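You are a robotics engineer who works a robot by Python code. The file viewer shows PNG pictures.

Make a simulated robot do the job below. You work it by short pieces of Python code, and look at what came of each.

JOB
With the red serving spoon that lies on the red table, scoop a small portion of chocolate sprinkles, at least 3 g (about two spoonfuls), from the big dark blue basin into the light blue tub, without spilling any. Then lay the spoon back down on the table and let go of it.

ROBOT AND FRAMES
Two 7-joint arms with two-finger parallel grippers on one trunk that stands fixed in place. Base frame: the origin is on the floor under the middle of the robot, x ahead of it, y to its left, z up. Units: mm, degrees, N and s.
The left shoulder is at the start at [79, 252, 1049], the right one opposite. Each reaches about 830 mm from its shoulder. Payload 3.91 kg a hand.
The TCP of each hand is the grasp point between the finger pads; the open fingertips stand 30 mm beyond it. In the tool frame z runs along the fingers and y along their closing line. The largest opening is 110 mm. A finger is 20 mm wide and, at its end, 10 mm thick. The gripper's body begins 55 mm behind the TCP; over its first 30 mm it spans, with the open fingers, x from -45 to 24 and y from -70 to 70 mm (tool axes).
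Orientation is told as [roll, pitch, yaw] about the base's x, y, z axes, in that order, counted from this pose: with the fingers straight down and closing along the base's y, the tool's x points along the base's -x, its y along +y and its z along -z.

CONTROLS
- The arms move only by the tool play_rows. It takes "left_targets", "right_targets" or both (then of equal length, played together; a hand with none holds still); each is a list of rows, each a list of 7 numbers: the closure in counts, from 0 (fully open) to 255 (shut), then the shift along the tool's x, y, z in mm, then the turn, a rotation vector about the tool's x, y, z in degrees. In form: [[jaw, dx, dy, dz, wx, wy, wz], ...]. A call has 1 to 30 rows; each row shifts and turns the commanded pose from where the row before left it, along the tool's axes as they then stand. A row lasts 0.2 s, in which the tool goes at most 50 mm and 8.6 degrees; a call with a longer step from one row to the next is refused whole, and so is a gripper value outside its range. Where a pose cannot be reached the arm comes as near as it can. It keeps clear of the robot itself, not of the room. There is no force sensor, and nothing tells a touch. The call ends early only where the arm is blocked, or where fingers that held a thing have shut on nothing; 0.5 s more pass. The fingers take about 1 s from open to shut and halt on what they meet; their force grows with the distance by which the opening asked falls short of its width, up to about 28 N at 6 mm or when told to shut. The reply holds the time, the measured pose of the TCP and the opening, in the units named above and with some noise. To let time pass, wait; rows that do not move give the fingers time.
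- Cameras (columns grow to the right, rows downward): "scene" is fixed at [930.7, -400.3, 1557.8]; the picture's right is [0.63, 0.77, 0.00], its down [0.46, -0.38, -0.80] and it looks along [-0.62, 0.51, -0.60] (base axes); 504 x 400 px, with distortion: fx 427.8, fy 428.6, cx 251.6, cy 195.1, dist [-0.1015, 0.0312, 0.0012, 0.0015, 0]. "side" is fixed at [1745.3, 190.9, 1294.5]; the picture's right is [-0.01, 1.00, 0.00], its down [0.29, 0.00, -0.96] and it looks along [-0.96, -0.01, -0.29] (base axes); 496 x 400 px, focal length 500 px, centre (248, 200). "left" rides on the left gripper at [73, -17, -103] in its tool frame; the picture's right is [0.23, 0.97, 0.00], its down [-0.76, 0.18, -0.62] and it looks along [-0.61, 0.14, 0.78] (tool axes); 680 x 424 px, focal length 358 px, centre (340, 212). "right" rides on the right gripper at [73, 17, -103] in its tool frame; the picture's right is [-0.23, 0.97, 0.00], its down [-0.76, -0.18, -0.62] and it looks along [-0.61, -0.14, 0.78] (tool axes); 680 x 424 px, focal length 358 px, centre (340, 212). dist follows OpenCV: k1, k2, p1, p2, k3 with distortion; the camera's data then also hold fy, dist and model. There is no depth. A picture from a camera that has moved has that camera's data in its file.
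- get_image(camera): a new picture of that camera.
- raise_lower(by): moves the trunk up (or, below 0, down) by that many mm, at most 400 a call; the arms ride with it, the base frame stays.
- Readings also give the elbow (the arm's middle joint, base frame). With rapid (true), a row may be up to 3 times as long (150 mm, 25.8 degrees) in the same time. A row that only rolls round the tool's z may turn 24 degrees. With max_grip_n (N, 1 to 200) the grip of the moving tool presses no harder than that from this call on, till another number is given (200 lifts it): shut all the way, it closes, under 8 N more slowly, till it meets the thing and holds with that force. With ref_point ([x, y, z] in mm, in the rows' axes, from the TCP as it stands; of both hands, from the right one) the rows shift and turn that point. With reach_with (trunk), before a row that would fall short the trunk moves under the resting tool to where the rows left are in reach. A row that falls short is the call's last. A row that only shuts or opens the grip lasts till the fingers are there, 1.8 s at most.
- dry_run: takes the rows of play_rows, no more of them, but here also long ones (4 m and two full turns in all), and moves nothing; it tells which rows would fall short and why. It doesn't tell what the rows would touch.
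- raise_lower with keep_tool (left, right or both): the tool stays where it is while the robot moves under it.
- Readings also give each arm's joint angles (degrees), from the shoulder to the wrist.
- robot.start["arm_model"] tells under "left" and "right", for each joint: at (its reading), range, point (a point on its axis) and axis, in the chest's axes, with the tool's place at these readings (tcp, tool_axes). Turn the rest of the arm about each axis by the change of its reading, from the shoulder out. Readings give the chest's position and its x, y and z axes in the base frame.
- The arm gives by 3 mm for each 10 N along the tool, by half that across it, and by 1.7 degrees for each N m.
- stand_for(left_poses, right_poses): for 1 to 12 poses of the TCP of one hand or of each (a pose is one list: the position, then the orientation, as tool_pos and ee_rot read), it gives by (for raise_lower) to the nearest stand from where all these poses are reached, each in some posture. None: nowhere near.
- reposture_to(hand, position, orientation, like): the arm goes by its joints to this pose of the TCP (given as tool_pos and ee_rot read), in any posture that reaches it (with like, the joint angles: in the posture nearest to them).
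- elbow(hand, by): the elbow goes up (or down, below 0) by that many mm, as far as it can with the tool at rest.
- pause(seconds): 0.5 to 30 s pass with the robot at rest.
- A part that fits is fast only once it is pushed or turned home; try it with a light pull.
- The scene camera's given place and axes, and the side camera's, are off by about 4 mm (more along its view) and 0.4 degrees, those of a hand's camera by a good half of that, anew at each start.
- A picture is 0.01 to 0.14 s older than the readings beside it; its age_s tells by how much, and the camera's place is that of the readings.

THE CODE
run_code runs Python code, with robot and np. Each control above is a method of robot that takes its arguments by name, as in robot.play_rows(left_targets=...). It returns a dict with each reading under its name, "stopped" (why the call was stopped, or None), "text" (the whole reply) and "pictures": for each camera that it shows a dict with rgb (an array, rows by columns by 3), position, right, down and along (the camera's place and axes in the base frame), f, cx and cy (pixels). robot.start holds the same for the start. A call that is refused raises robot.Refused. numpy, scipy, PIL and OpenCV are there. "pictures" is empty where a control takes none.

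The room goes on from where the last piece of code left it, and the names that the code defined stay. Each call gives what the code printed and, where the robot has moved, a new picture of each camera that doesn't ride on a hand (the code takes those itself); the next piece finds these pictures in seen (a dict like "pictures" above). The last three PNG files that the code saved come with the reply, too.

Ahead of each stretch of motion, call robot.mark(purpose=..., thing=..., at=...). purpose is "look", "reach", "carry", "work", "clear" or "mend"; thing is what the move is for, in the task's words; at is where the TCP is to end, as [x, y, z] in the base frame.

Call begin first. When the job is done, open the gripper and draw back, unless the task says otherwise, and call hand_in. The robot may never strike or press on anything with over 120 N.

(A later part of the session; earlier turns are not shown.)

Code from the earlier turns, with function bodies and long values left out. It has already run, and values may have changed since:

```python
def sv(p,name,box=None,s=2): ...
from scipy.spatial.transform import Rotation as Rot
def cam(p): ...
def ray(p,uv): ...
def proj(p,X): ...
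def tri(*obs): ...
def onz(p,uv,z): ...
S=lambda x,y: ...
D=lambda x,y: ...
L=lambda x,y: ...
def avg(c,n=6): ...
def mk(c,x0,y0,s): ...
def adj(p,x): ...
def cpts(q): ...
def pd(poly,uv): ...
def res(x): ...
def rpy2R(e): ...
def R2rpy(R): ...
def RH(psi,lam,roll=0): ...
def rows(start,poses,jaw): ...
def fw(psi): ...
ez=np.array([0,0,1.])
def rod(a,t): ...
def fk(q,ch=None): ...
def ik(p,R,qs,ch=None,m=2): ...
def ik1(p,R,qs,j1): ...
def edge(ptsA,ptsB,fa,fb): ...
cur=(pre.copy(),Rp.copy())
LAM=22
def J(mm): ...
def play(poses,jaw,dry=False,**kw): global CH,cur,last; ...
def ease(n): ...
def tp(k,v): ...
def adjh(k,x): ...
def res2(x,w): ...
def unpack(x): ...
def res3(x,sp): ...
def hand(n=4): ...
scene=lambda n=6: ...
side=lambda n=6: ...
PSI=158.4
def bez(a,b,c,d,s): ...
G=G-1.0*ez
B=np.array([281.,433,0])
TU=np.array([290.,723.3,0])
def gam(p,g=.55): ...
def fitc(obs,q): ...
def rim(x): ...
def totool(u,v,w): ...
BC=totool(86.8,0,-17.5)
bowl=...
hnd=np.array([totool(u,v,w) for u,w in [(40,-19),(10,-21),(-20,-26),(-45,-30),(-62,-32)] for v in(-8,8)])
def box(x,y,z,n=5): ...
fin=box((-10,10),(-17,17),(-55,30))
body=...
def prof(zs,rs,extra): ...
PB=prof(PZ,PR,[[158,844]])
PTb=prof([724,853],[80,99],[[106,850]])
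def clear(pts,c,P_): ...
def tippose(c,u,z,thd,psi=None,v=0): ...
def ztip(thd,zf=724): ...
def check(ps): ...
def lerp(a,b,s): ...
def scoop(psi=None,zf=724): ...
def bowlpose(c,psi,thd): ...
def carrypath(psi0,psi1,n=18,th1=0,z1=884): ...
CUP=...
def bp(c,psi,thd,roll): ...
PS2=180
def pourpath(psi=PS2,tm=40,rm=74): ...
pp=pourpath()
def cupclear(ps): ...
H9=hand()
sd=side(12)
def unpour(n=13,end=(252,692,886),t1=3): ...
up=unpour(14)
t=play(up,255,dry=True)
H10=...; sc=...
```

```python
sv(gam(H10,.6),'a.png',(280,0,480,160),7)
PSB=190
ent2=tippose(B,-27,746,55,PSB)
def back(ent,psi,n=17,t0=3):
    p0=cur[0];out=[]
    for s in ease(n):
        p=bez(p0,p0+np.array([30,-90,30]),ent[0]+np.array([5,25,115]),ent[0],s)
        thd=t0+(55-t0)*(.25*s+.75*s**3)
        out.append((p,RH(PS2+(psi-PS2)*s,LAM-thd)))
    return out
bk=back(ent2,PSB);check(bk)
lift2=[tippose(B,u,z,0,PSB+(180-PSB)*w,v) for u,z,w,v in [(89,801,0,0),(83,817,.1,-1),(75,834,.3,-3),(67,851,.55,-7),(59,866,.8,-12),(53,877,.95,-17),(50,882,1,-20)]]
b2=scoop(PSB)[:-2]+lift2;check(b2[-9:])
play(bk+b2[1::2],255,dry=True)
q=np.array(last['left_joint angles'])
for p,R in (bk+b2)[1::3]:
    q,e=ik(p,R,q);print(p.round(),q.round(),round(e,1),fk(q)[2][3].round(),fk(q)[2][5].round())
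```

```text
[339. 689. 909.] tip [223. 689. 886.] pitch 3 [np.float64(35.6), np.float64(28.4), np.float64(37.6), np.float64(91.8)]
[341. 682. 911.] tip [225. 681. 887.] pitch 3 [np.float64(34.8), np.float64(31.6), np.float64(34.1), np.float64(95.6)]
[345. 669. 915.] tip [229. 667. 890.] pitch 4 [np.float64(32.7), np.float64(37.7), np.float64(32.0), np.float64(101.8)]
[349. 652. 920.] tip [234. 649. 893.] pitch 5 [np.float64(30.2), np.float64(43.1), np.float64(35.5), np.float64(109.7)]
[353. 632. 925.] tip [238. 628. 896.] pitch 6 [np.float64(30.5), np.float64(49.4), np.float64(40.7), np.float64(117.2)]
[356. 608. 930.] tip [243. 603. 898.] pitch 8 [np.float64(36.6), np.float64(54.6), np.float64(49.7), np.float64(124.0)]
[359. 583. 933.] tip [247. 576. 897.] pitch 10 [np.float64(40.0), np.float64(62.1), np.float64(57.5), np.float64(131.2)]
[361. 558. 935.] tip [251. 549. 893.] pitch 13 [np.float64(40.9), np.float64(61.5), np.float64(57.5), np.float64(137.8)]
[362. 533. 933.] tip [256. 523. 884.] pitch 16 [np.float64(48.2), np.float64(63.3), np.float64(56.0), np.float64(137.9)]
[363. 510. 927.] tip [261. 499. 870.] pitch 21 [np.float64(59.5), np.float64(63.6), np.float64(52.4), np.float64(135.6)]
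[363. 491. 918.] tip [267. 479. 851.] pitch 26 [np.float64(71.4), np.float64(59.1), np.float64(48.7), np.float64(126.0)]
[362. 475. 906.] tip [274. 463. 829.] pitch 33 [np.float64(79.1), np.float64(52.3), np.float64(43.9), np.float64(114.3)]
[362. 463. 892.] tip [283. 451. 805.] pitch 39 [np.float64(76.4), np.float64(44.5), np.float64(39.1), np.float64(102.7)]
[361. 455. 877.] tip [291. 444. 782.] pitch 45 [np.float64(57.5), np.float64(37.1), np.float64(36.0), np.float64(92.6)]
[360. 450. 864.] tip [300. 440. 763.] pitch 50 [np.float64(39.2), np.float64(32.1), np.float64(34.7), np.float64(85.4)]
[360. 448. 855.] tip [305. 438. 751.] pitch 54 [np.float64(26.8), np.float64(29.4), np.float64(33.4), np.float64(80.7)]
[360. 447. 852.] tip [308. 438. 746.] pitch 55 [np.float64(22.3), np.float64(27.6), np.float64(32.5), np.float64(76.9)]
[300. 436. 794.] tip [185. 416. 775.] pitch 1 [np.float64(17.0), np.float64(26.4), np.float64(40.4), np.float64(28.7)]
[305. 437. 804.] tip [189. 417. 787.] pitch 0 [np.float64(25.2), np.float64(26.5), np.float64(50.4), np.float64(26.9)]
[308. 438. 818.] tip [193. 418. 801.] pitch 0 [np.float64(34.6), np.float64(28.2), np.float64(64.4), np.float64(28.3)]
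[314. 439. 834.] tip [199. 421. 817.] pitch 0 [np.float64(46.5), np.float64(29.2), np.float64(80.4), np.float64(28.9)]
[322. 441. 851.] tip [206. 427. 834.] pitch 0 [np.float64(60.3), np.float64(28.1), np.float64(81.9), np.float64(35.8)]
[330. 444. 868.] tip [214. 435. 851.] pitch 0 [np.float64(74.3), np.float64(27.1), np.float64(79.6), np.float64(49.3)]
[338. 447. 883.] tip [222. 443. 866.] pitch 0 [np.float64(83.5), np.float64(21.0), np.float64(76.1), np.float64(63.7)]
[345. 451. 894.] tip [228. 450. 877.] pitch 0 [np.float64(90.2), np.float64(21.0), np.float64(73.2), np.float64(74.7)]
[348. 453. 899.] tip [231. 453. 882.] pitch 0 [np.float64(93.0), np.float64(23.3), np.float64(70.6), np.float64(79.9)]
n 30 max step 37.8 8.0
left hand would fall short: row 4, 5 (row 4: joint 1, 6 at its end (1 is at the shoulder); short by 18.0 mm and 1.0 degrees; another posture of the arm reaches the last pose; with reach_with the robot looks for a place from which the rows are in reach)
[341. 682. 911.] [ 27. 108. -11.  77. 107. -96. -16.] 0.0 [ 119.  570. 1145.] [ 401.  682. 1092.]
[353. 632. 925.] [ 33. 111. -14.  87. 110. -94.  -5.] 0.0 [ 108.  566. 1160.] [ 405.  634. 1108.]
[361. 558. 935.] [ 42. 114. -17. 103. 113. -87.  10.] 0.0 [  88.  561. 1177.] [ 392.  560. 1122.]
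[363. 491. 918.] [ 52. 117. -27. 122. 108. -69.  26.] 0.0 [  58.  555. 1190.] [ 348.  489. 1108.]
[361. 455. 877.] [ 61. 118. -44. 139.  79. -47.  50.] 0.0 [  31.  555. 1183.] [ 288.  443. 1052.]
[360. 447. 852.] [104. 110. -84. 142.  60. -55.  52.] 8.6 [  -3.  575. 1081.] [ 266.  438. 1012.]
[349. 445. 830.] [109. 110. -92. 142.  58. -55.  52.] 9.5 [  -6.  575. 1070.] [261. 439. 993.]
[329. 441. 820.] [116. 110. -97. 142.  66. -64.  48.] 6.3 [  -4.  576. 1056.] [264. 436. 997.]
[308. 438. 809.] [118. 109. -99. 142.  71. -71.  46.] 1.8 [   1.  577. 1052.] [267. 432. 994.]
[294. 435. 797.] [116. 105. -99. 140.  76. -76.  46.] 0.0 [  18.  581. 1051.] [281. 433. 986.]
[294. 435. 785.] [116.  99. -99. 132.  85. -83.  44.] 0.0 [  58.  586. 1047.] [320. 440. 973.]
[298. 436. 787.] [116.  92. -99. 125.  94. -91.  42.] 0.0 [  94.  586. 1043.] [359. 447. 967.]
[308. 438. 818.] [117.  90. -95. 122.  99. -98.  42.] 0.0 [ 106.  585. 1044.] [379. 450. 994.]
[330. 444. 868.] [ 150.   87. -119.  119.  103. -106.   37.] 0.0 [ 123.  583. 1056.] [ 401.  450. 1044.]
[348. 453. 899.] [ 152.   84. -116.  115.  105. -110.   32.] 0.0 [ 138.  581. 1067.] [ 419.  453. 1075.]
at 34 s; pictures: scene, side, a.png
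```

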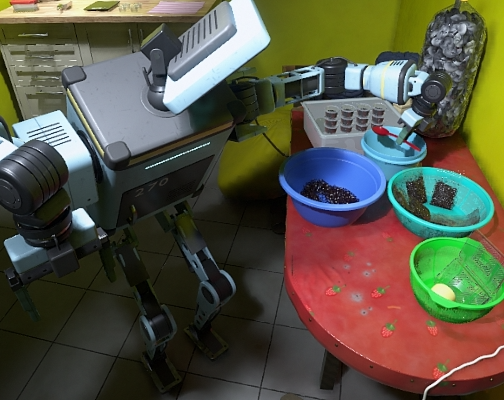

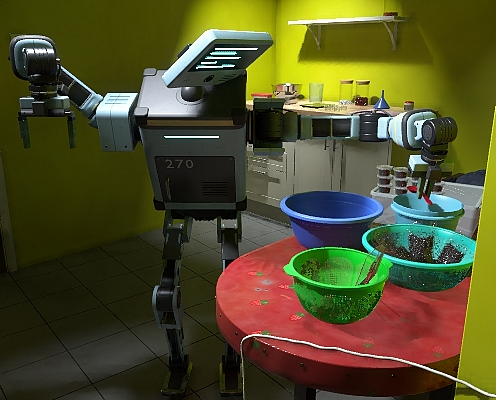

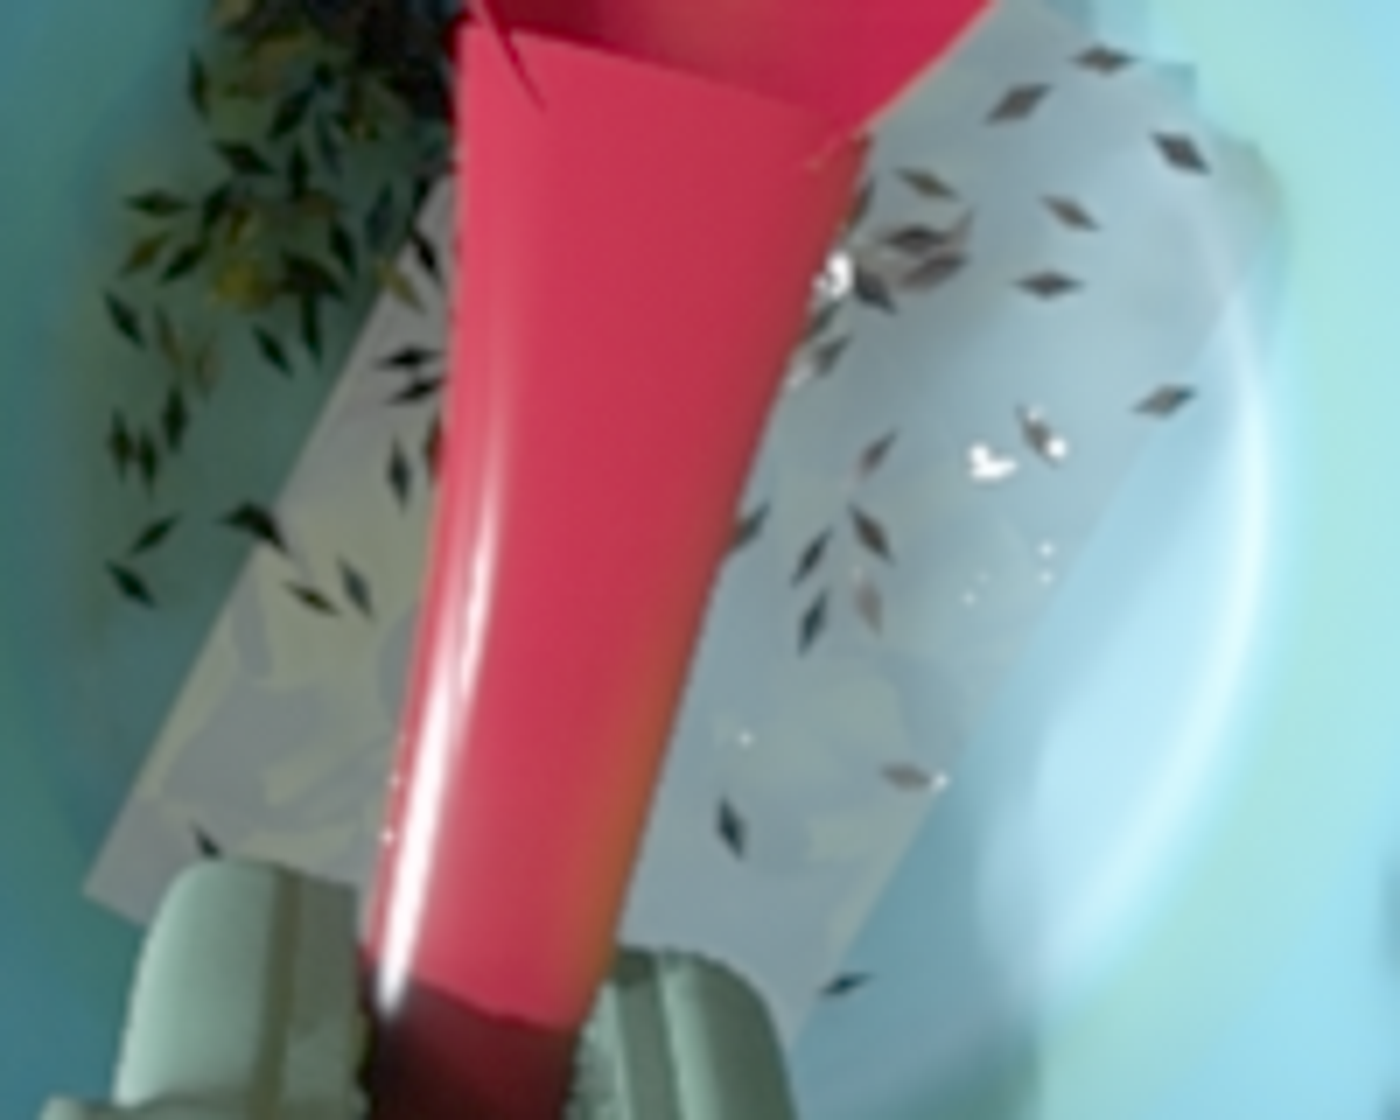

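```python
def back(ent,psi,n=16,t0=3):
    p0=cur[0];out=[]
    for s in ease(n):
        p=bez(p0,p0+np.array([40,-85,22]),ent[0]+np.array([12,25,110]),ent[0],s)
        thd=t0+(55-t0)*(.7*s+.3*s**3)
        out.append((p,RH(PS2+(psi-PS2)*s,LAM-thd)))
    return out
bk=back(ent2,PSB);check(bk);print('cups',cupclear(bk))
t=play(bk+b2[:14],255,dry=True);t2=play(bk[1::2]+b2[:8:2]+b2[9:],255,dry=True)
```

```text
[339. 689. 909.] tip [223. 689. 885.] pitch 3 [np.float64(35.4), np.float64(28.5), np.float64(37.1), np.float64(92.1)]
[343. 681. 911.] tip [227. 680. 885.] pitch 5 [np.float64(33.6), np.float64(32.2), np.float64(32.5), np.float64(96.9)]
[348. 667. 914.] tip [233. 665. 884.] pitch 6 [np.float64(29.0), np.float64(37.8), np.float64(30.0), np.float64(103.9)]
[353. 649. 918.] tip [240. 646. 884.] pitch 9 [np.float64(22.5), np.float64(42.2), np.float64(34.0), np.float64(112.2)]
[359. 627. 923.] tip [248. 622. 883.] pitch 12 [np.float64(19.6), np.float64(43.4), np.float64(39.6), np.float64(119.2)]
[363. 601. 927.] tip [255. 595. 880.] pitch 15 [np.float64(25.6), np.float64(50.8), np.float64(50.4), np.float64(126.6)]
[366. 574. 929.] tip [262. 567. 876.] pitch 19 [np.float64(22.1), np.float64(52.5), np.float64(54.0), np.float64(132.0)]
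[368. 547. 929.] tip [268. 538. 868.] pitch 23 [np.float64(28.1), np.float64(51.0), np.float64(53.1), np.float64(132.6)]
[369. 521. 926.] tip [274. 511. 856.] pitch 28 [np.float64(42.6), np.float64(53.7), np.float64(49.9), np.float64(132.1)]
[368. 499. 918.] tip [280. 488. 840.] pitch 33 [np.float64(57.8), np.float64(55.7), np.float64(45.9), np.float64(121.0)]
[367. 480. 907.] tip [286. 469. 822.] pitch 38 [np.float64(68.0), np.float64(52.9), np.float64(40.8), np.float64(110.2)]
[365. 466. 893.] tip [292. 455. 801.] pitch 43 [np.float64(68.2), np.float64(45.8), np.float64(35.9), np.float64(99.9)]
[363. 457. 878.] tip [298. 446. 781.] pitch 48 [np.float64(56.0), np.float64(37.7), np.float64(33.3), np.float64(91.1)]
[361. 451. 865.] tip [303. 441. 763.] pitch 52 [np.float64(38.8), np.float64(32.1), np.float64(33.3), np.float64(84.8)]
[360. 448. 855.] tip [306. 438. 751.] pitch 54 [np.float64(26.7), np.float64(29.8), np.float64(33.1), np.float64(80.7)]
[360. 447. 852.] tip [308. 438. 746.] pitch 55 [np.float64(22.3), np.float64(27.6), np.float64(32.5), np.float64(76.9)]
cups 141.0500785098816
n 30 max step 27.5 5.2
every row is in reach
n 30 max step 54.7 10.3
left hand would fall short: row 9, 10 (row 9: joint 4 at its end (1 is at the shoulder); short by 11.0 mm and 1.0 degrees; another posture of the arm reaches the last pose; with reach_with the robot looks for a place from which the rows are in reach)
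at 34 s; pictures: scene, side
```

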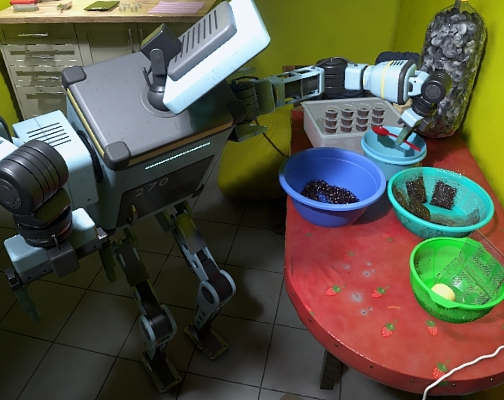

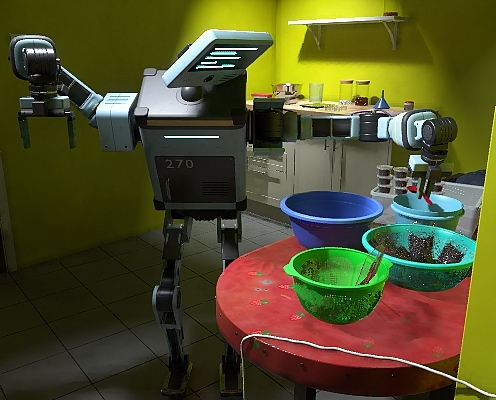

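```python
PSB=195
def vv(u): return np.interp(u,[-27,30,85],[-27,-20,-3])
k=[(-25,734,55),(-20,None,54),(-10,None,52),(2,None,49),(14,None,46),(26,None,43),(38,None,40),(49,None,37),(59,None,35),(69,None,32),(77,None,29),(84,None,26),(89,None,22),(93,735,18),(96,740,14),(98,747,10),(99,755,6),(99,764,3),(97,775,1),(93,787,0)]
b2=[tippose(B,u,ztip(t) if z is None else z,t,PSB,vv(u)) for u,z,t in k]+[tippose(B,u,z,0,PSB+(180-PSB)*w,v) for u,z,w,v in [(89,801,.03,-3),(83,817,.14,-4),(75,834,.33,-6),(67,851,.56,-9),(59,866,.78,-13),(53,877,.94,-17),(50,882,1,-20)]]
ent2=tippose(B,-25,746,54,PSB,-27);bk=back(ent2,PSB)[:-1]+[ent2]
cl=np.array([[min(clear(p+k_@R.T,B,PB),clear(p+k_@R.T,TU,PTb)) for k_ in (bowl,hnd,fin,body)] for p,R in bk+b2]);print(cl.min(0),cl[:16].min(0))
t=play(bk+b2[:14],255,dry=True);t2=play(bk[1::2]+b2[:8:2]+b2[9:],255,dry=True)
if 'short' not in t+t2 and cl[:,1:].min()>12 and cl[:,0].min()>1:
    robot.mark(purpose='carry',thing='red serving spoon back to the dark blue basin',at=ent2[0].tolist())
    r=play(bk,255)
    if not r['stopped'] and np.linalg.norm(np.array(r['left_tool_pos'])-ent2[0])<3 and 'short' not in play(b2,255,dry=True):
        sv(scene(3),'b.png',(270,110,420,240),7)
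        robot.mark(purpose='work',thing='chocolate sprinkles in the dark blue basin',at=b2[-1][0].tolist())
        play(b2,255)
    H11=hand();sv(gam(H11,.7),'a.png',None,2);sc=scene();sv(gam(sc,.8),'c.png',(270,110,420,240),8)
```

```text
[ 2.   12.18 21.27 26.35] [19.35 24.29 24.28 58.44]
n 30 max step 23.3 5.3
every row is in reach
n 30 max step 45.9 10.5
every row is in reach
n 16 max step 23.3 5.3
stopped None t 37.4 pos [353.4 479.4 850.4] err [ 2.15 -0.37 -0.17] [ 0.06 -0.    0.25] open 12.0 [140.8, 116.0, -111.2, 141.1, 59.3, -69.0, 44.5] [-32.0, 560.9, 997.0]
n 27 max step 19.0 4.0
every row is in reach
n 27 max step 19.0 4.0
stopped None t 43.2 pos [350.1 454.5 899.6] err [2.2 1.5 0.6] [ 0.21  0.3  -0.28] open 12.0 [138.5, 84.4, -101.7, 114.1, 104.6, -111.8, 32.3] [139.0, 578.4, 1062.4]
at 43 s; pictures: scene, side, b.png, a.png, c.png
```

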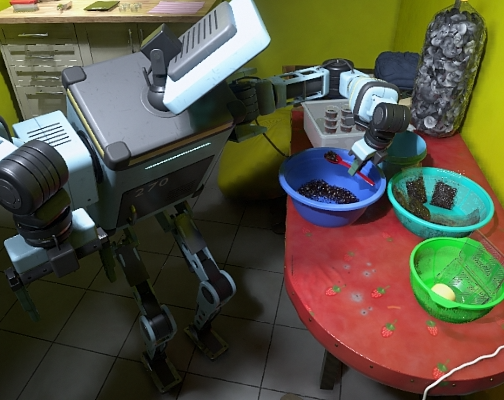

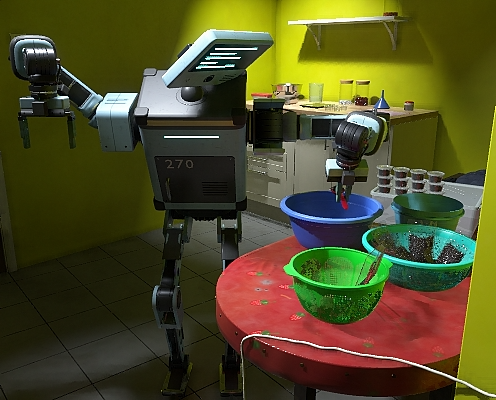

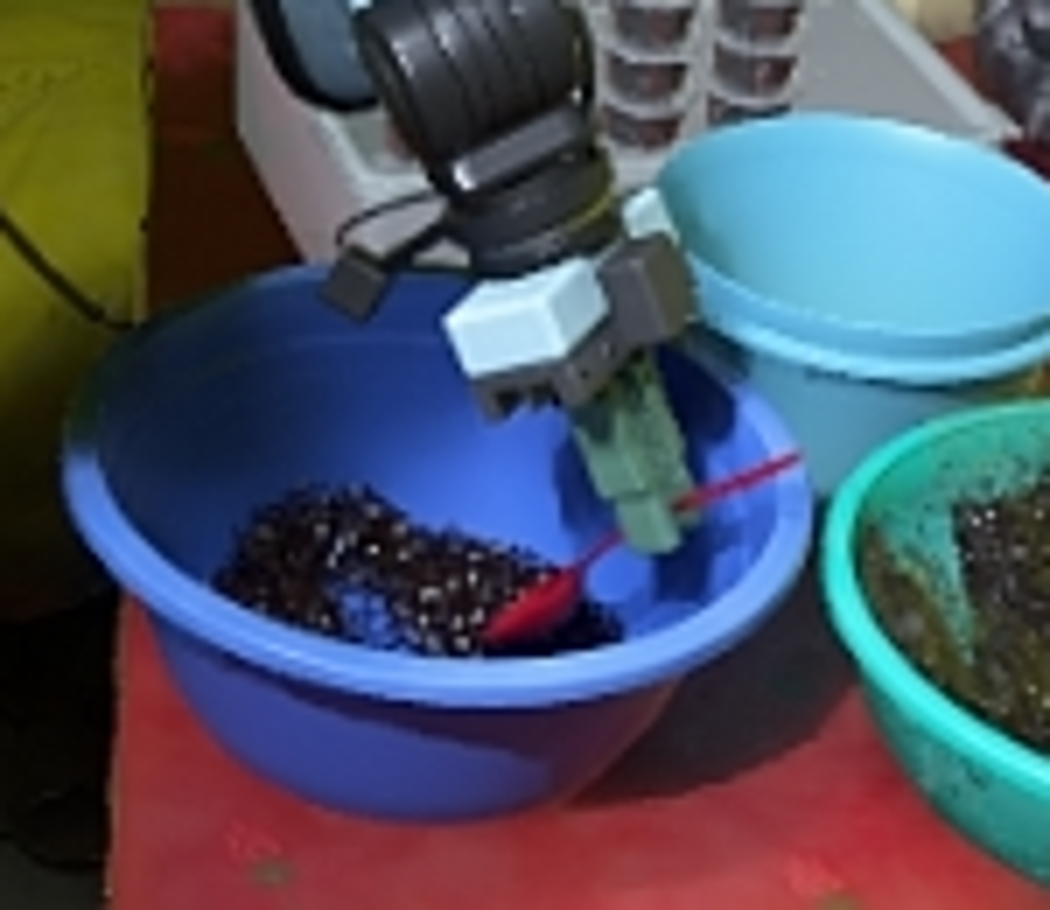

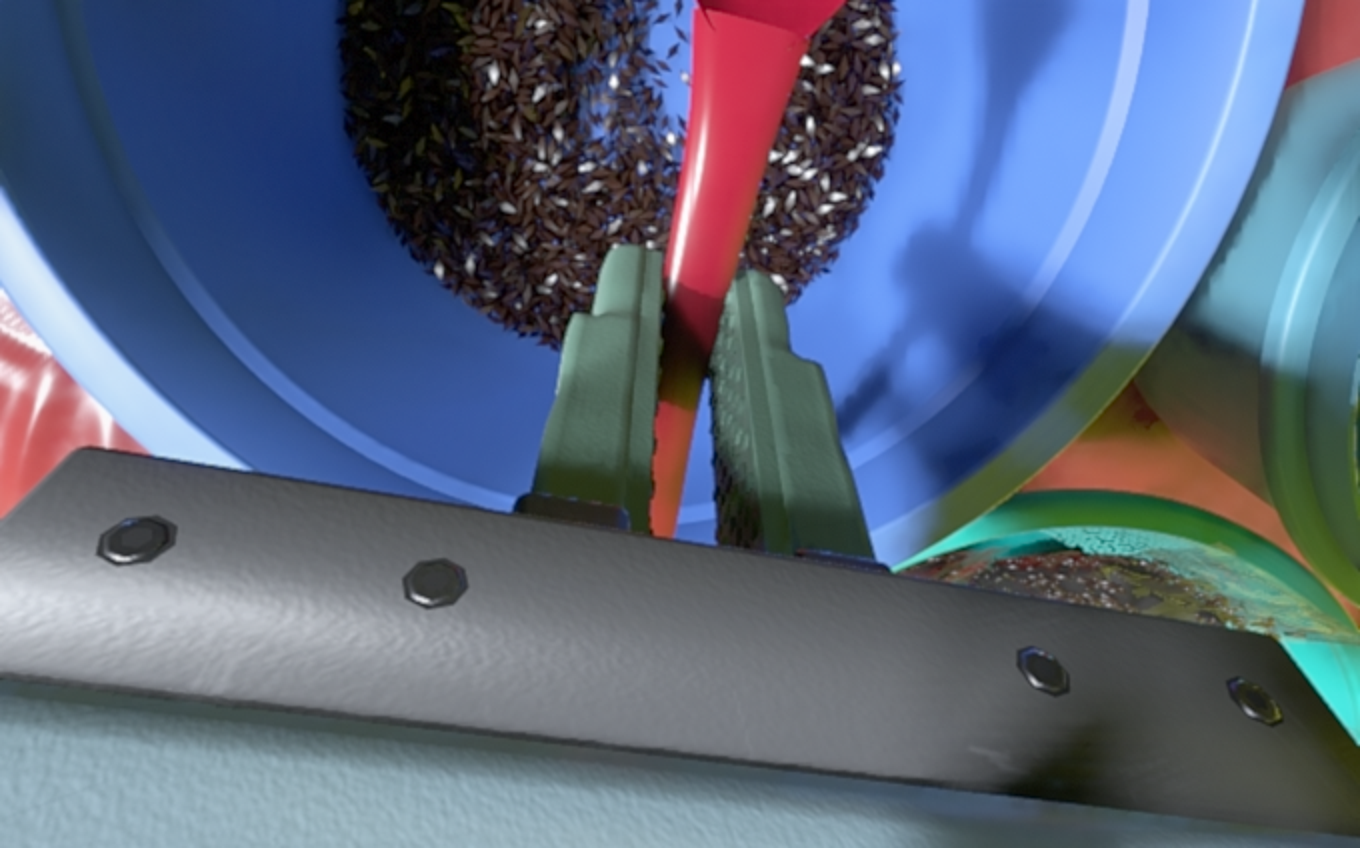

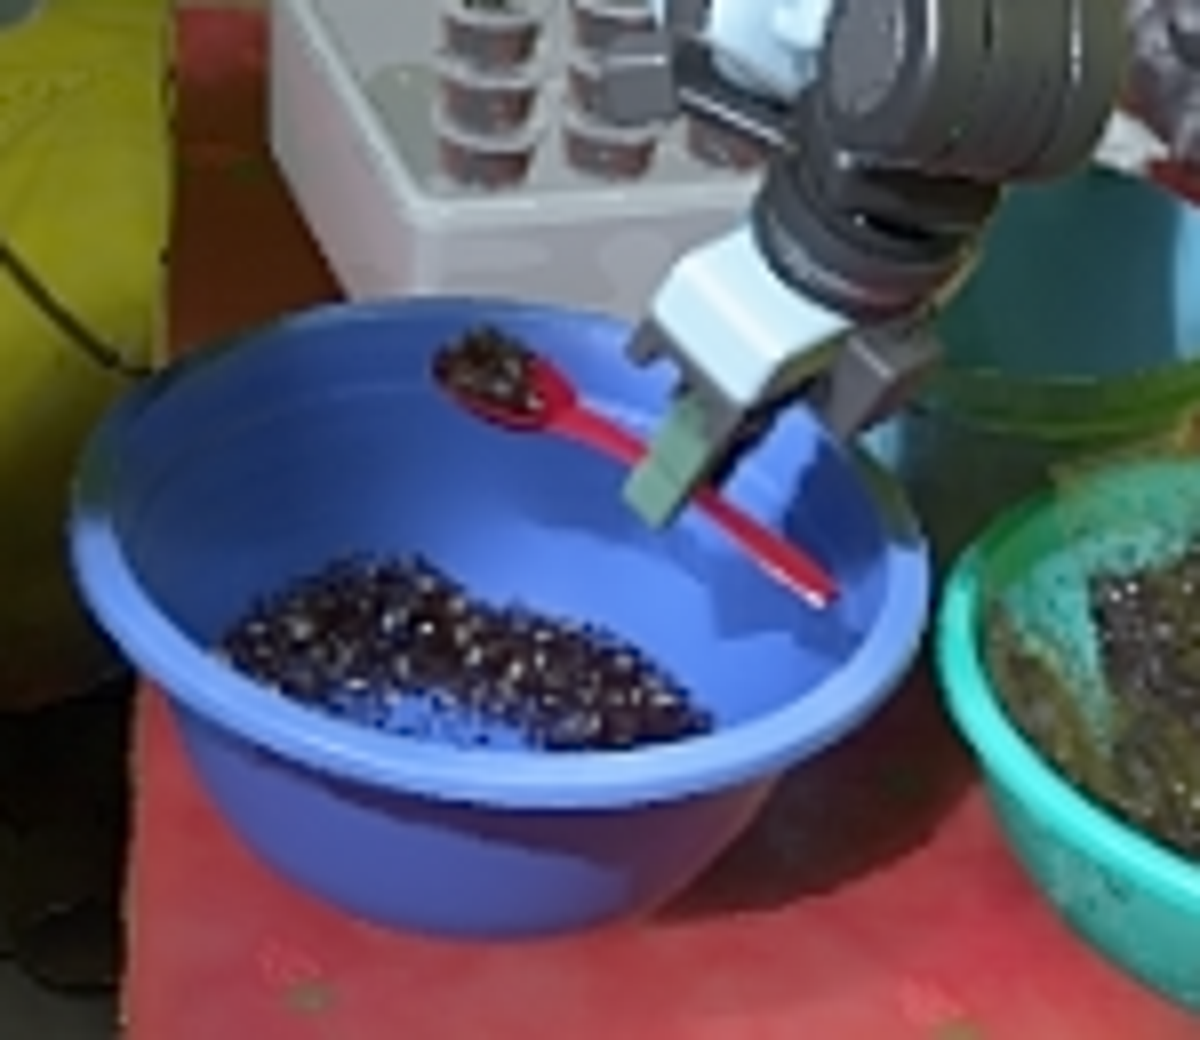

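```python
c0_=cur[0]+cur[1]@BC;c3=TU+25*fw(PS2)+884*ez
cp=[bowlpose(bez(c0_,np.array([280,520,886.]),np.array([302,640,888.]),c3,s),PS2,0) for s in ease(20)]
t=play(cp+pp[1::2],255,dry=True)
if 'short' not in t:
    robot.mark(purpose='carry',thing='spoonful of chocolate sprinkles to the light blue tub',at=cp[-1][0].tolist())
    r=play(cp,255)
    H12=hand(2);sv(gam(H12,.7),'a.png',None,2);sc=scene(3);sv(gam(sc,.8),'c.png',(330,100,450,200),9)
```

```text
n 29 max step 22.0 15.3
every row is in reach
n 20 max step 22.0 0.0
stopped None t 47.6 pos [352.8 723.1 902. ] err [ 1.  -0.2  0.5] [-0.1 -0.  -0. ] open 12.0 [141.5, 82.1, -106.9, 60.0, 82.4, -112.5, -24.6] [153.4, 580.0, 1064.4]
at 48 s; pictures: scene, side, a.png, c.png
```

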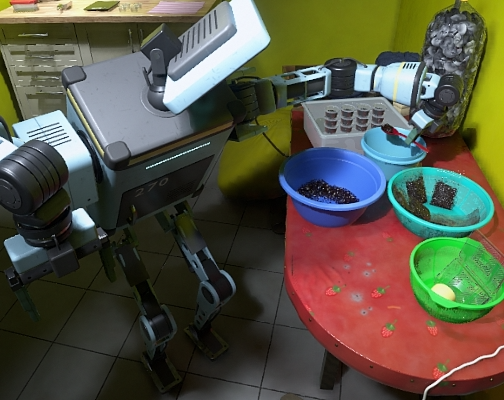

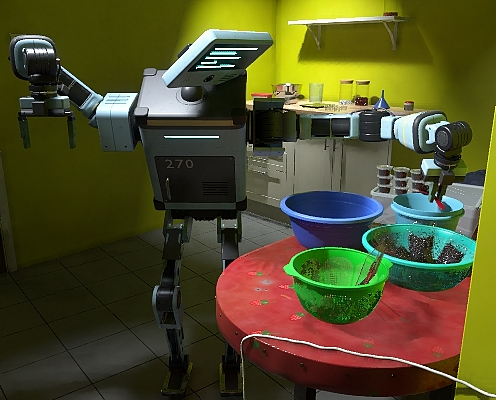

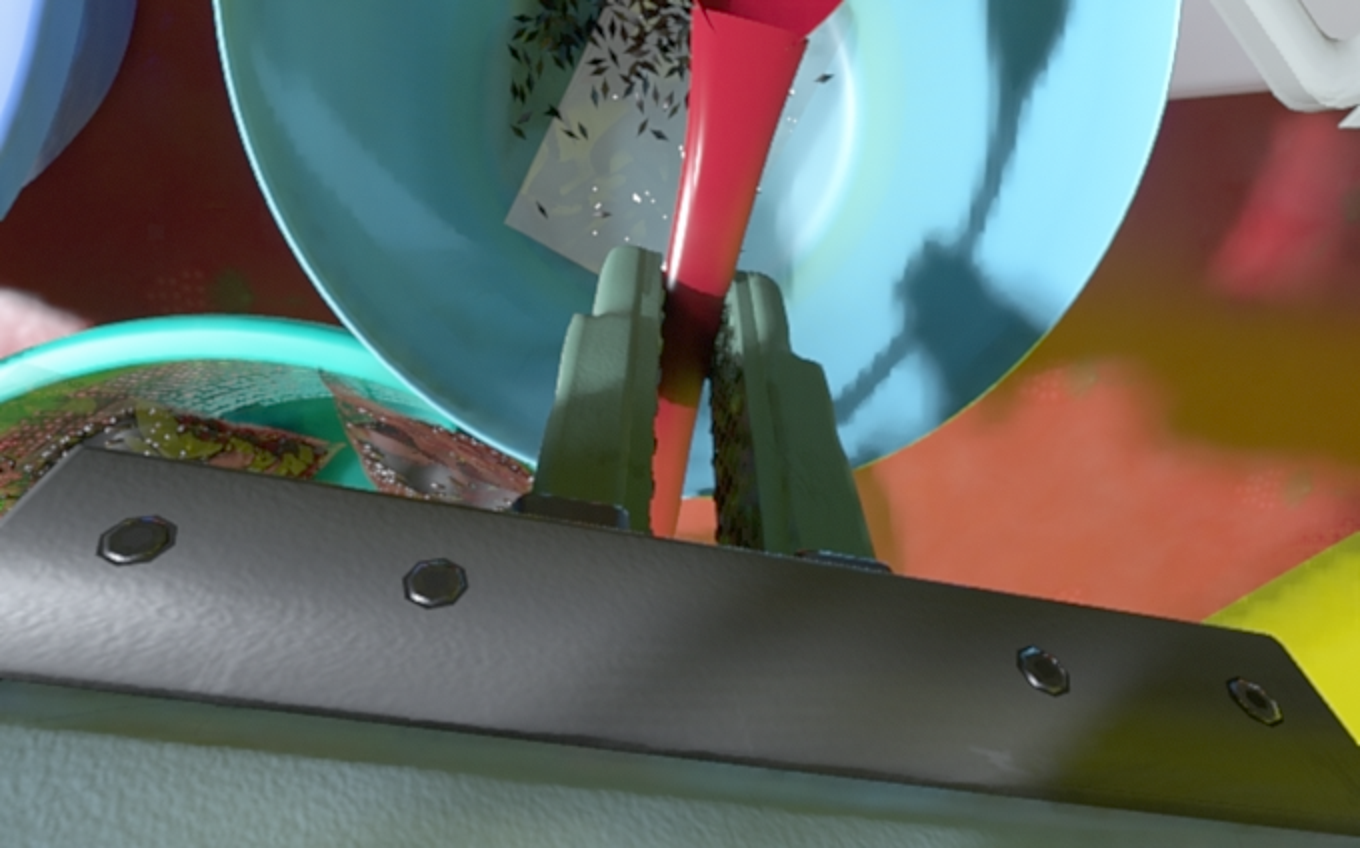

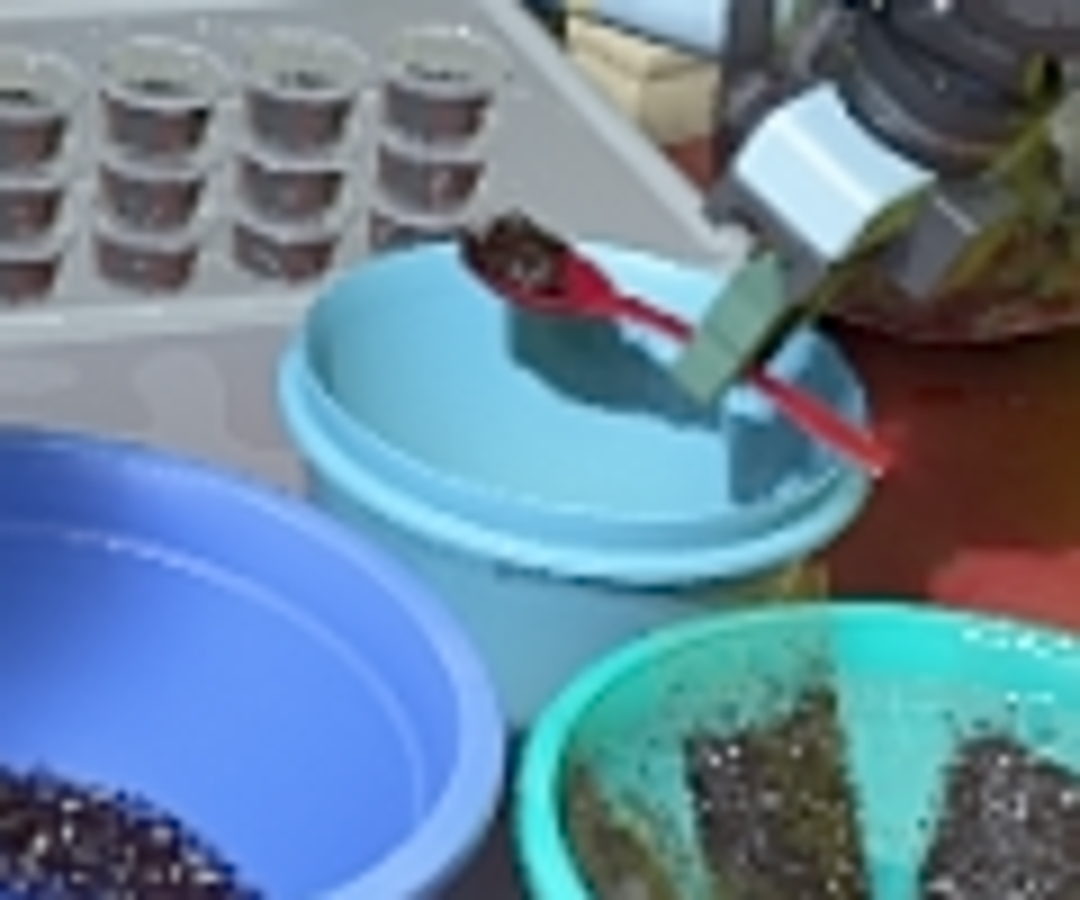

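```python
def unpour(start,n=14,end=(246,680,888),t1=3,psi1=188):
    c0_=start[0]+start[1]@BC;c1_=np.array(end,float);out=[]
    t=np.arange(1,n+1)/n;ss=.35*t+.65*ease(n)
    for s in ss: out.append(bp(c0_+(c1_-c0_)*np.array([s,s**2,s]),PS2+(psi1-PS2)*s,40+(t1-40)*s,74*(1-s)))
    return out
up=unpour(pp[-1]);check(up[1::3]);print(cupclear(up))
t=play(pp[:16]+up,255,dry=True)
if 'short' in t:
    up=unpour(pp[-1],end=(252,692,886),psi1=180);t=play(pp[:16]+up,255,dry=True)
if 'short' not in t:
    robot.mark(purpose='work',thing='tip the chocolate sprinkles into the light blue tub',at=pp[-1][0].tolist())
    r=play(pp,255)
    if not r['stopped']:
        robot.mark(purpose='carry',thing='red serving spoon back to the table',at=G.tolist())
        play(up,255)
    H13=hand();sv(gam(H13,.7),'a.png',None,2);sv(gam(H13,.6),'b.png',(280,0,500,180),6);sc=scene();sv(gam(sc,.8),'c.png',(330,100,450,200),9)
```

```text
[341. 718. 915.] tip [251. 732. 840.] pitch 37 [np.float64(54.1), np.float64(63.6), np.float64(49.7), np.float64(31.1)]
[340. 718. 916.] tip [241. 726. 851.] pitch 28 [np.float64(48.5), np.float64(57.0), np.float64(48.6), np.float64(51.2)]
[337. 712. 916.] tip [230. 712. 866.] pitch 18 [np.float64(40.3), np.float64(48.3), np.float64(50.5), np.float64(81.4)]
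[334. 701. 913.] tip [221. 691. 879.] pitch 9 [np.float64(32.1), np.float64(36.3), np.float64(48.5), np.float64(98.3)]
[331. 692. 910.] tip [216. 676. 887.] pitch 3 [np.float64(29.3), np.float64(28.7), np.float64(42.7), np.float64(89.6)]
126.65626773164286
n 30 max step 4.3 7.8
every row is in reach
n 18 max step 3.1 7.8
stopped None t 51.3 pos [343.  716.1 915. ] err [ 1.61 -0.38  0.51] [-0.08  0.28  0.09] open 12.0 [137.8, 98.3, -112.1, 110.3, 24.5, -105.6, 50.0] [60.3, 585.6, 1034.7]
n 14 max step 4.3 7.6
stopped None t 58.0 pos [330.9 692.  908.4] err [-0.03  0.06 -1.62] [ 0.03  0.2  -0.09] open 12.0 [26.8, 108.5, -13.2, 73.5, 109.8, -96.1, -11.9] [119.4, 569.4, 1143.4]
at 58 s; pictures: scene, side, a.png, b.png, c.png
```

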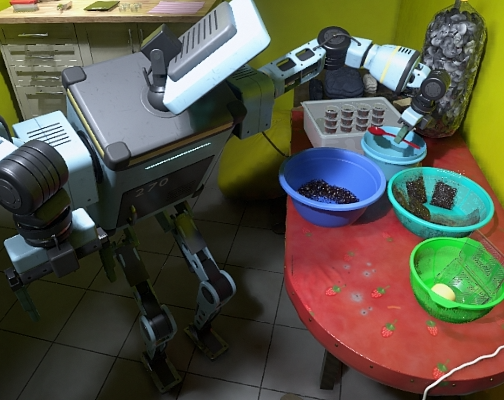

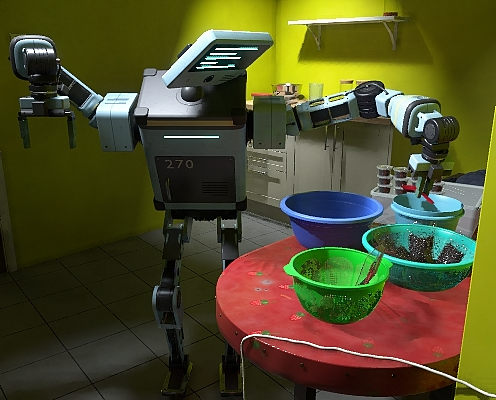

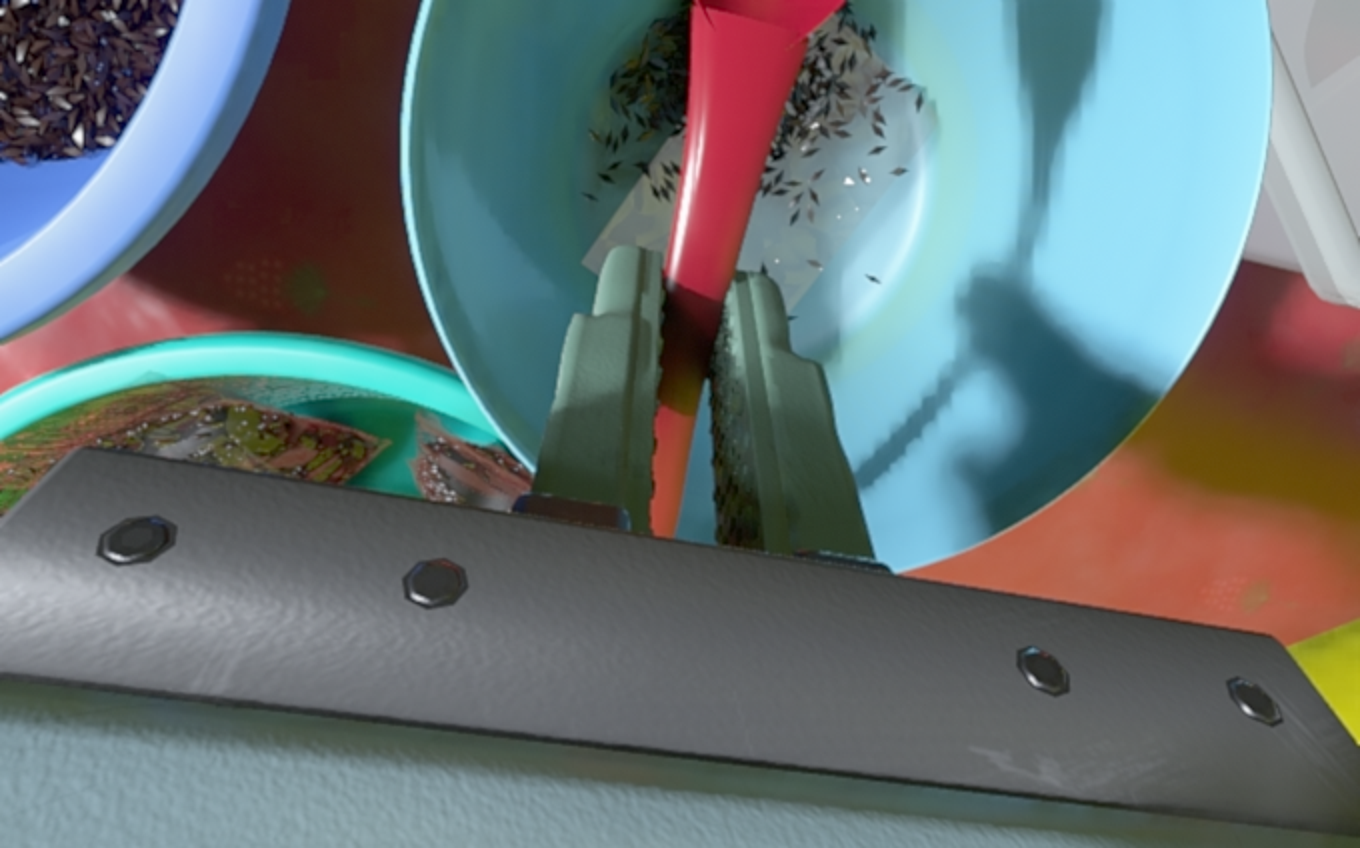

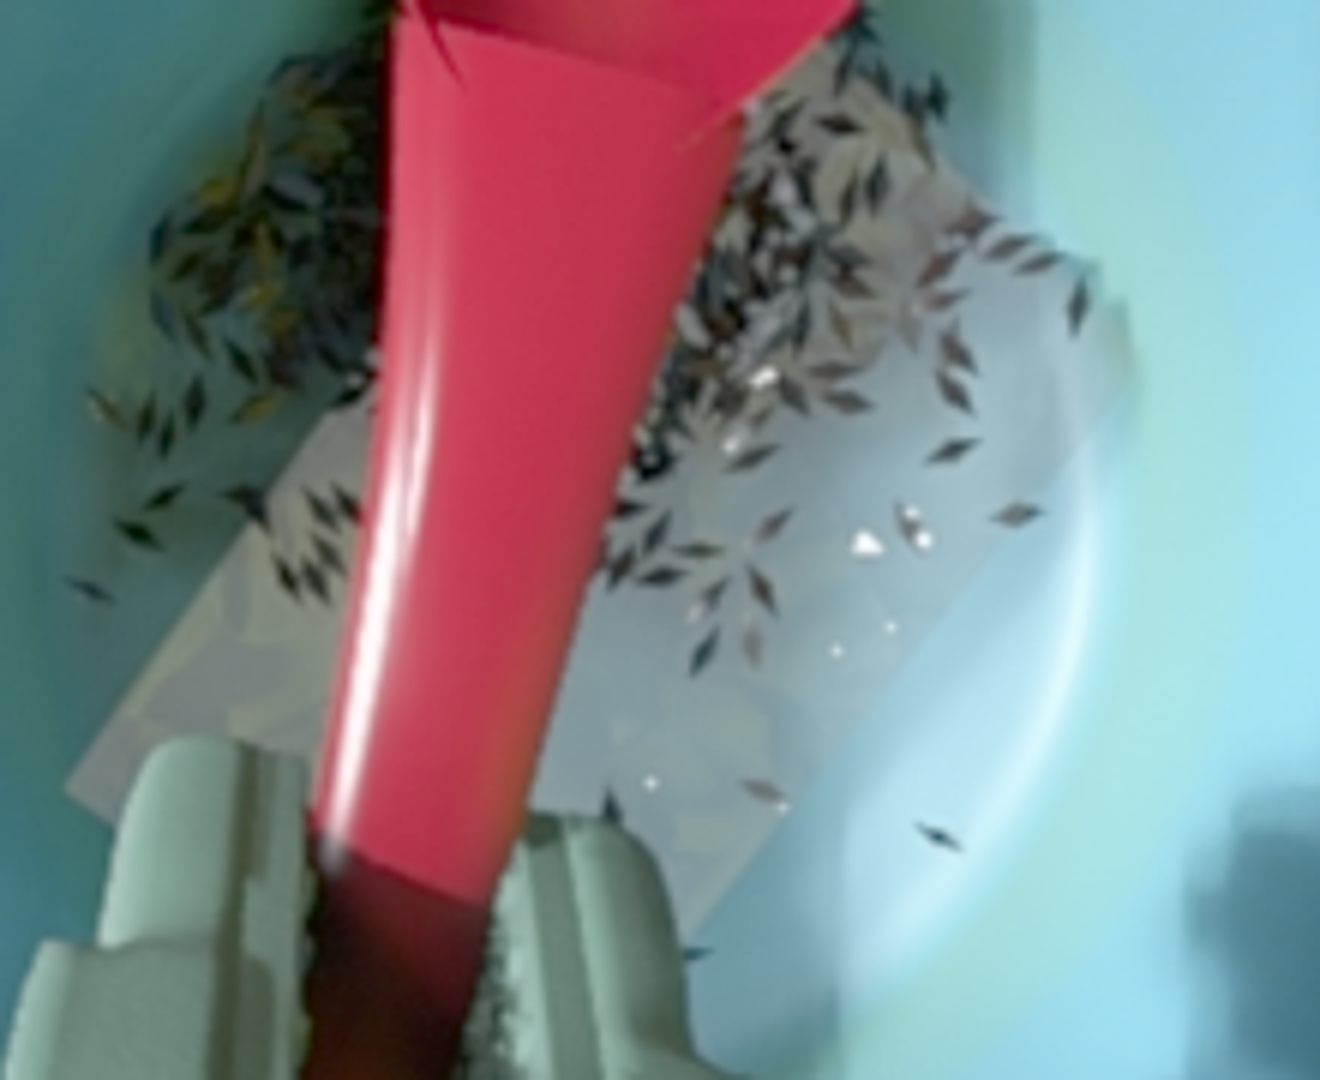

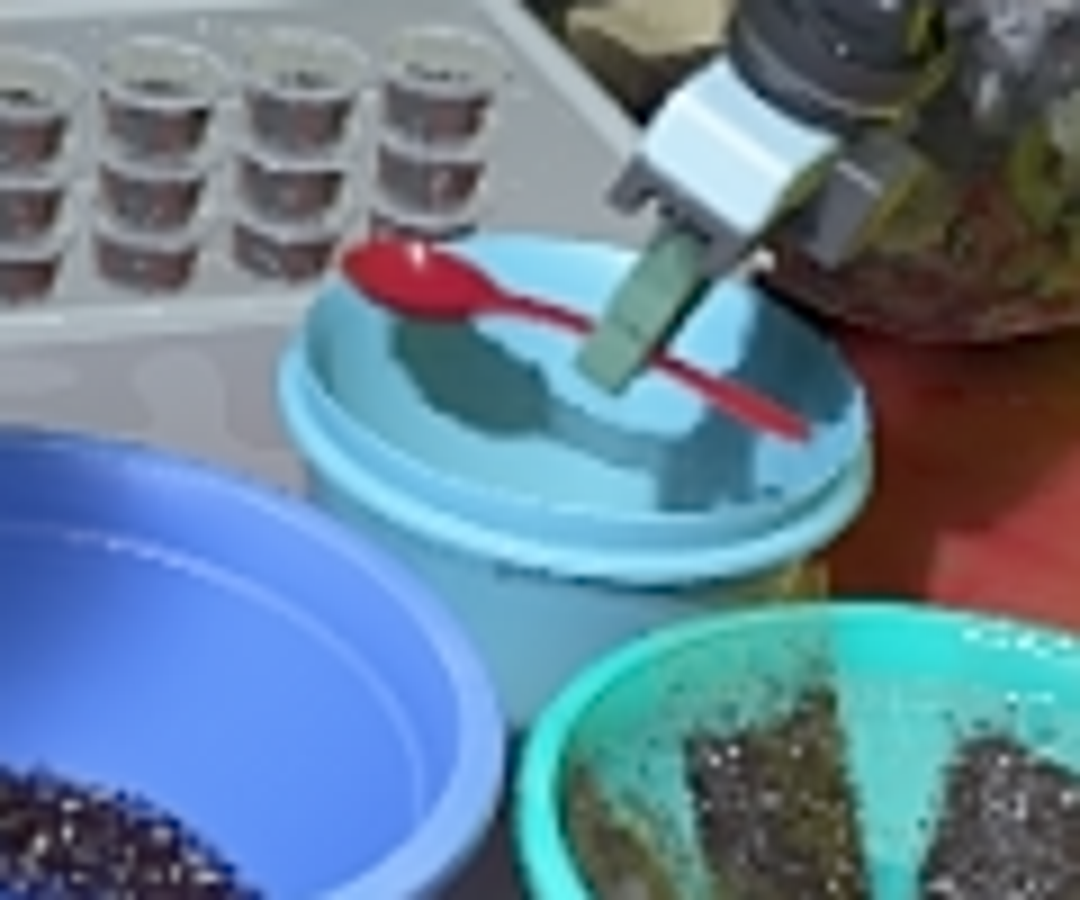

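```python
GP=np.array([563,199,752.]);RP=RH(PSI,LAM)
def homepath(c1,c2,n=22,bump=0):
    p0=cur[0];out=[]
    for s in ease(n):
        p=bez(p0,np.array(c1,float),np.array(c2,float),GP,s)
        out.append((p,RH(188+(PSI-188)*s,LAM-3*(1-s)-bump*np.sin(np.pi*min(1,s/.8)))))
    return out
for c1,c2,bump in [((400,520,925),(560,205,1010),0),((400,520,935),(560,205,1010),12),((350,500,935),(540,215,1010),15),((460,600,915),(560,205,1010),0)]:
    hp=homepath(c1,c2,bump=bump)
    print(np.array([[min(clear(p+k_@R.T,B,PB),clear(p+k_@R.T,TU,PTb)) for k_ in (bowl,hnd,fin,body)] for p,R in hp]).min(0));play(hp,255,dry=True)
```

```text
[26.05 29.32 28.88 90.11]
n 22 max step 47.6 2.0
left hand would fall short: row 16, 17, 18, 19, 20 (row 16: joint 2 at its end (1 is at the shoulder); short by 6.0 mm and 1.0 degrees; another posture of the arm reaches the last pose; with reach_with the robot looks for a place from which the rows are in reach)
[21.97 29.83 30.1  90.63]
n 22 max step 47.6 3.5
left hand would fall short: row 16, 17, 18, 19, 20 (row 16: joint 2 at its end (1 is at the shoulder); short by 5.0 mm and 0.0 degrees; another posture of the arm reaches the last pose; with reach_with the robot looks for a place from which the rows are in reach)
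[19.98 29.74 30.44 90.54]
n 22 max step 46.5 4.1
left hand would fall short: row 17, 18, 19, 20, 21 (row 17: joint 2 at its end (1 is at the shoulder); short by 22.0 mm and 1.0 degrees; another posture of the arm reaches the last pose; with reach_with the robot looks for a place from which the rows are in reach)
[27.2  29.35 28.46 90.16]
n 22 max step 49.0 2.0
left hand would fall short: row 16, 17, 18, 19, 20 (row 16: joint 2 at its end (1 is at the shoulder); short by 7.0 mm and 0.0 degrees; another posture of the arm reaches the last pose; with reach_with the robot looks for a place from which the rows are in reach)
at 58 s; pictures: scene, side
```

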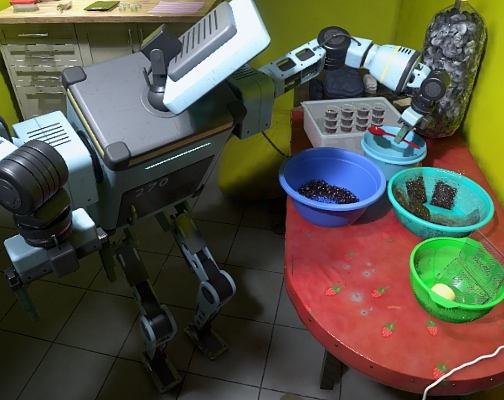

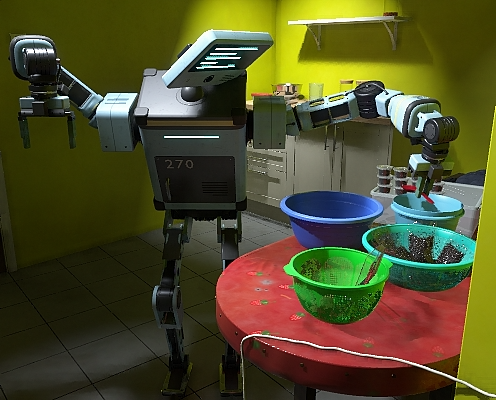

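```python
allp=np.r_[bowl[::7],hnd,fin[::4],body[::3]]
OBS=[(281,433,158,846),(291,723,108,856),(526,632,152,815),(718,383,130,880)]+[(c[0],c[1],30,917) for c in CUP]
def obsclear(p,R):
    X=p+allp@R.T
    return min(np.hypot(np.clip(np.hypot(X[:,0]-a,X[:,1]-b)-r,0,None),np.clip(X[:,2]-z,0,None)).min() for a,b,r,z in OBS)
def jeval(qa,W,psi,lam,j1):
    qb,e=ik1(np.array(W,float),RH(psi,lam),np.array([j1,45,40-j1,95,110,-100,20.]),j1)
    path=[fk(qa+t*(qb-qa)) for t in np.linspace(0,1,21)];P_=np.array([x[0] for x in path])
    d=P_[-1]-P_[0];d/=np.linalg.norm(d)
    return qb,dict(e=round(e,1),clear=round(min(obsclear(x[0],x[1]) for x in path)),dev=round(np.linalg.norm(np.cross(P_-P_[0],d),axis=1).max()),zmin=round(P_[:,2].min()),elbz=round(min(x[2][3][2] for x in path)),rot=round(max(np.degrees(Rot.from_matrix(x[1].T@path[0][1]).magnitude()) for x in path)))
qc=np.array(last['left_joint angles'])
for A in [(400,560,970),(450,500,965)]:
    qa,e=ik(np.array(A,float),RH(177,19),qc);print(A,qa.round(),e)
    for W in [(470,350,970),(520,250,940),(545,215,890)]:
        for j1 in [135,150]:
            qb,d=jeval(qa,W,162,20,j1);print('  ',W,qb.round(),d)
```

```text
(400, 560, 970) [ 16. 122.   3.  89. 121. -95.  -3.] 8.729900112645001e-05
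   (470, 350, 970) [ 135.   56.  -89.   97.  107. -118.   27.] {'e': np.float64(0.0), 'clear': 0, 'dev': 109, 'zmin': 870, 'elbz': 1017, 'rot': 24}
   (470, 350, 970) [ 150.   54. -110.   97.  113. -109.   23.] {'e': np.float64(0.0), 'clear': 0, 'dev': 121, 'zmin': 857, 'elbz': 1024, 'rot': 28}
   (520, 250, 940) [ 135.   39.  -96.   86.  109. -109.   31.] {'e': np.float64(0.0), 'clear': 0, 'dev': 142, 'zmin': 822, 'elbz': 986, 'rot': 31}
   (520, 250, 940) [ 150.   35. -120.   86.  122.  -97.   25.] {'e': np.float64(0.0), 'clear': 0, 'dev': 153, 'zmin': 810, 'elbz': 993, 'rot': 37}
   (545, 215, 890) [ 135.   31. -106.   79.  112. -100.   29.] {'e': np.float64(0.0), 'clear': 0, 'dev': 166, 'zmin': 780, 'elbz': 970, 'rot': 35}
   (545, 215, 890) [ 150.   23. -133.   79.  130.  -86.   20.] {'e': np.float64(0.0), 'clear': 0, 'dev': 177, 'zmin': 765, 'elbz': 971, 'rot': 43}
(450, 500, 965) [  2. 127.  16.  87. 125. -93.   4.] 0.0001854979000216188
   (470, 350, 970) [ 135.   56.  -89.   97.  107. -118.   27.] {'e': np.float64(0.0), 'clear': 0, 'dev': 118, 'zmin': 875, 'elbz': 1016, 'rot': 27}
   (470, 350, 970) [ 150.   54. -110.   97.  113. -109.   23.] {'e': np.float64(0.0), 'clear': 0, 'dev': 127, 'zmin': 861, 'elbz': 1023, 'rot': 30}
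   (520, 250, 940) [ 135.   39.  -96.   86.  109. -109.   31.] {'e': np.float64(0.0), 'clear': 0, 'dev': 147, 'zmin': 824, 'elbz': 983, 'rot': 35}
   (520, 250, 940) [ 150.   35. -120.   86.  122.  -97.   25.] {'e': np.float64(0.0), 'clear': 0, 'dev': 158, 'zmin': 811, 'elbz': 989, 'rot': 40}
   (545, 215, 890) [ 135.   31. -106.   79.  112. -100.   29.] {'e': np.float64(0.0), 'clear': 0, 'dev': 179, 'zmin': 778, 'elbz': 964, 'rot': 39}
   (545, 215, 890) [ 150.   23. -133.   79.  130.  -86.   20.] {'e': np.float64(0.0), 'clear': 0, 'dev': 188, 'zmin': 764, 'elbz': 966, 'rot': 47}
at 58 s; pictures: none, as the robot has not moved
```

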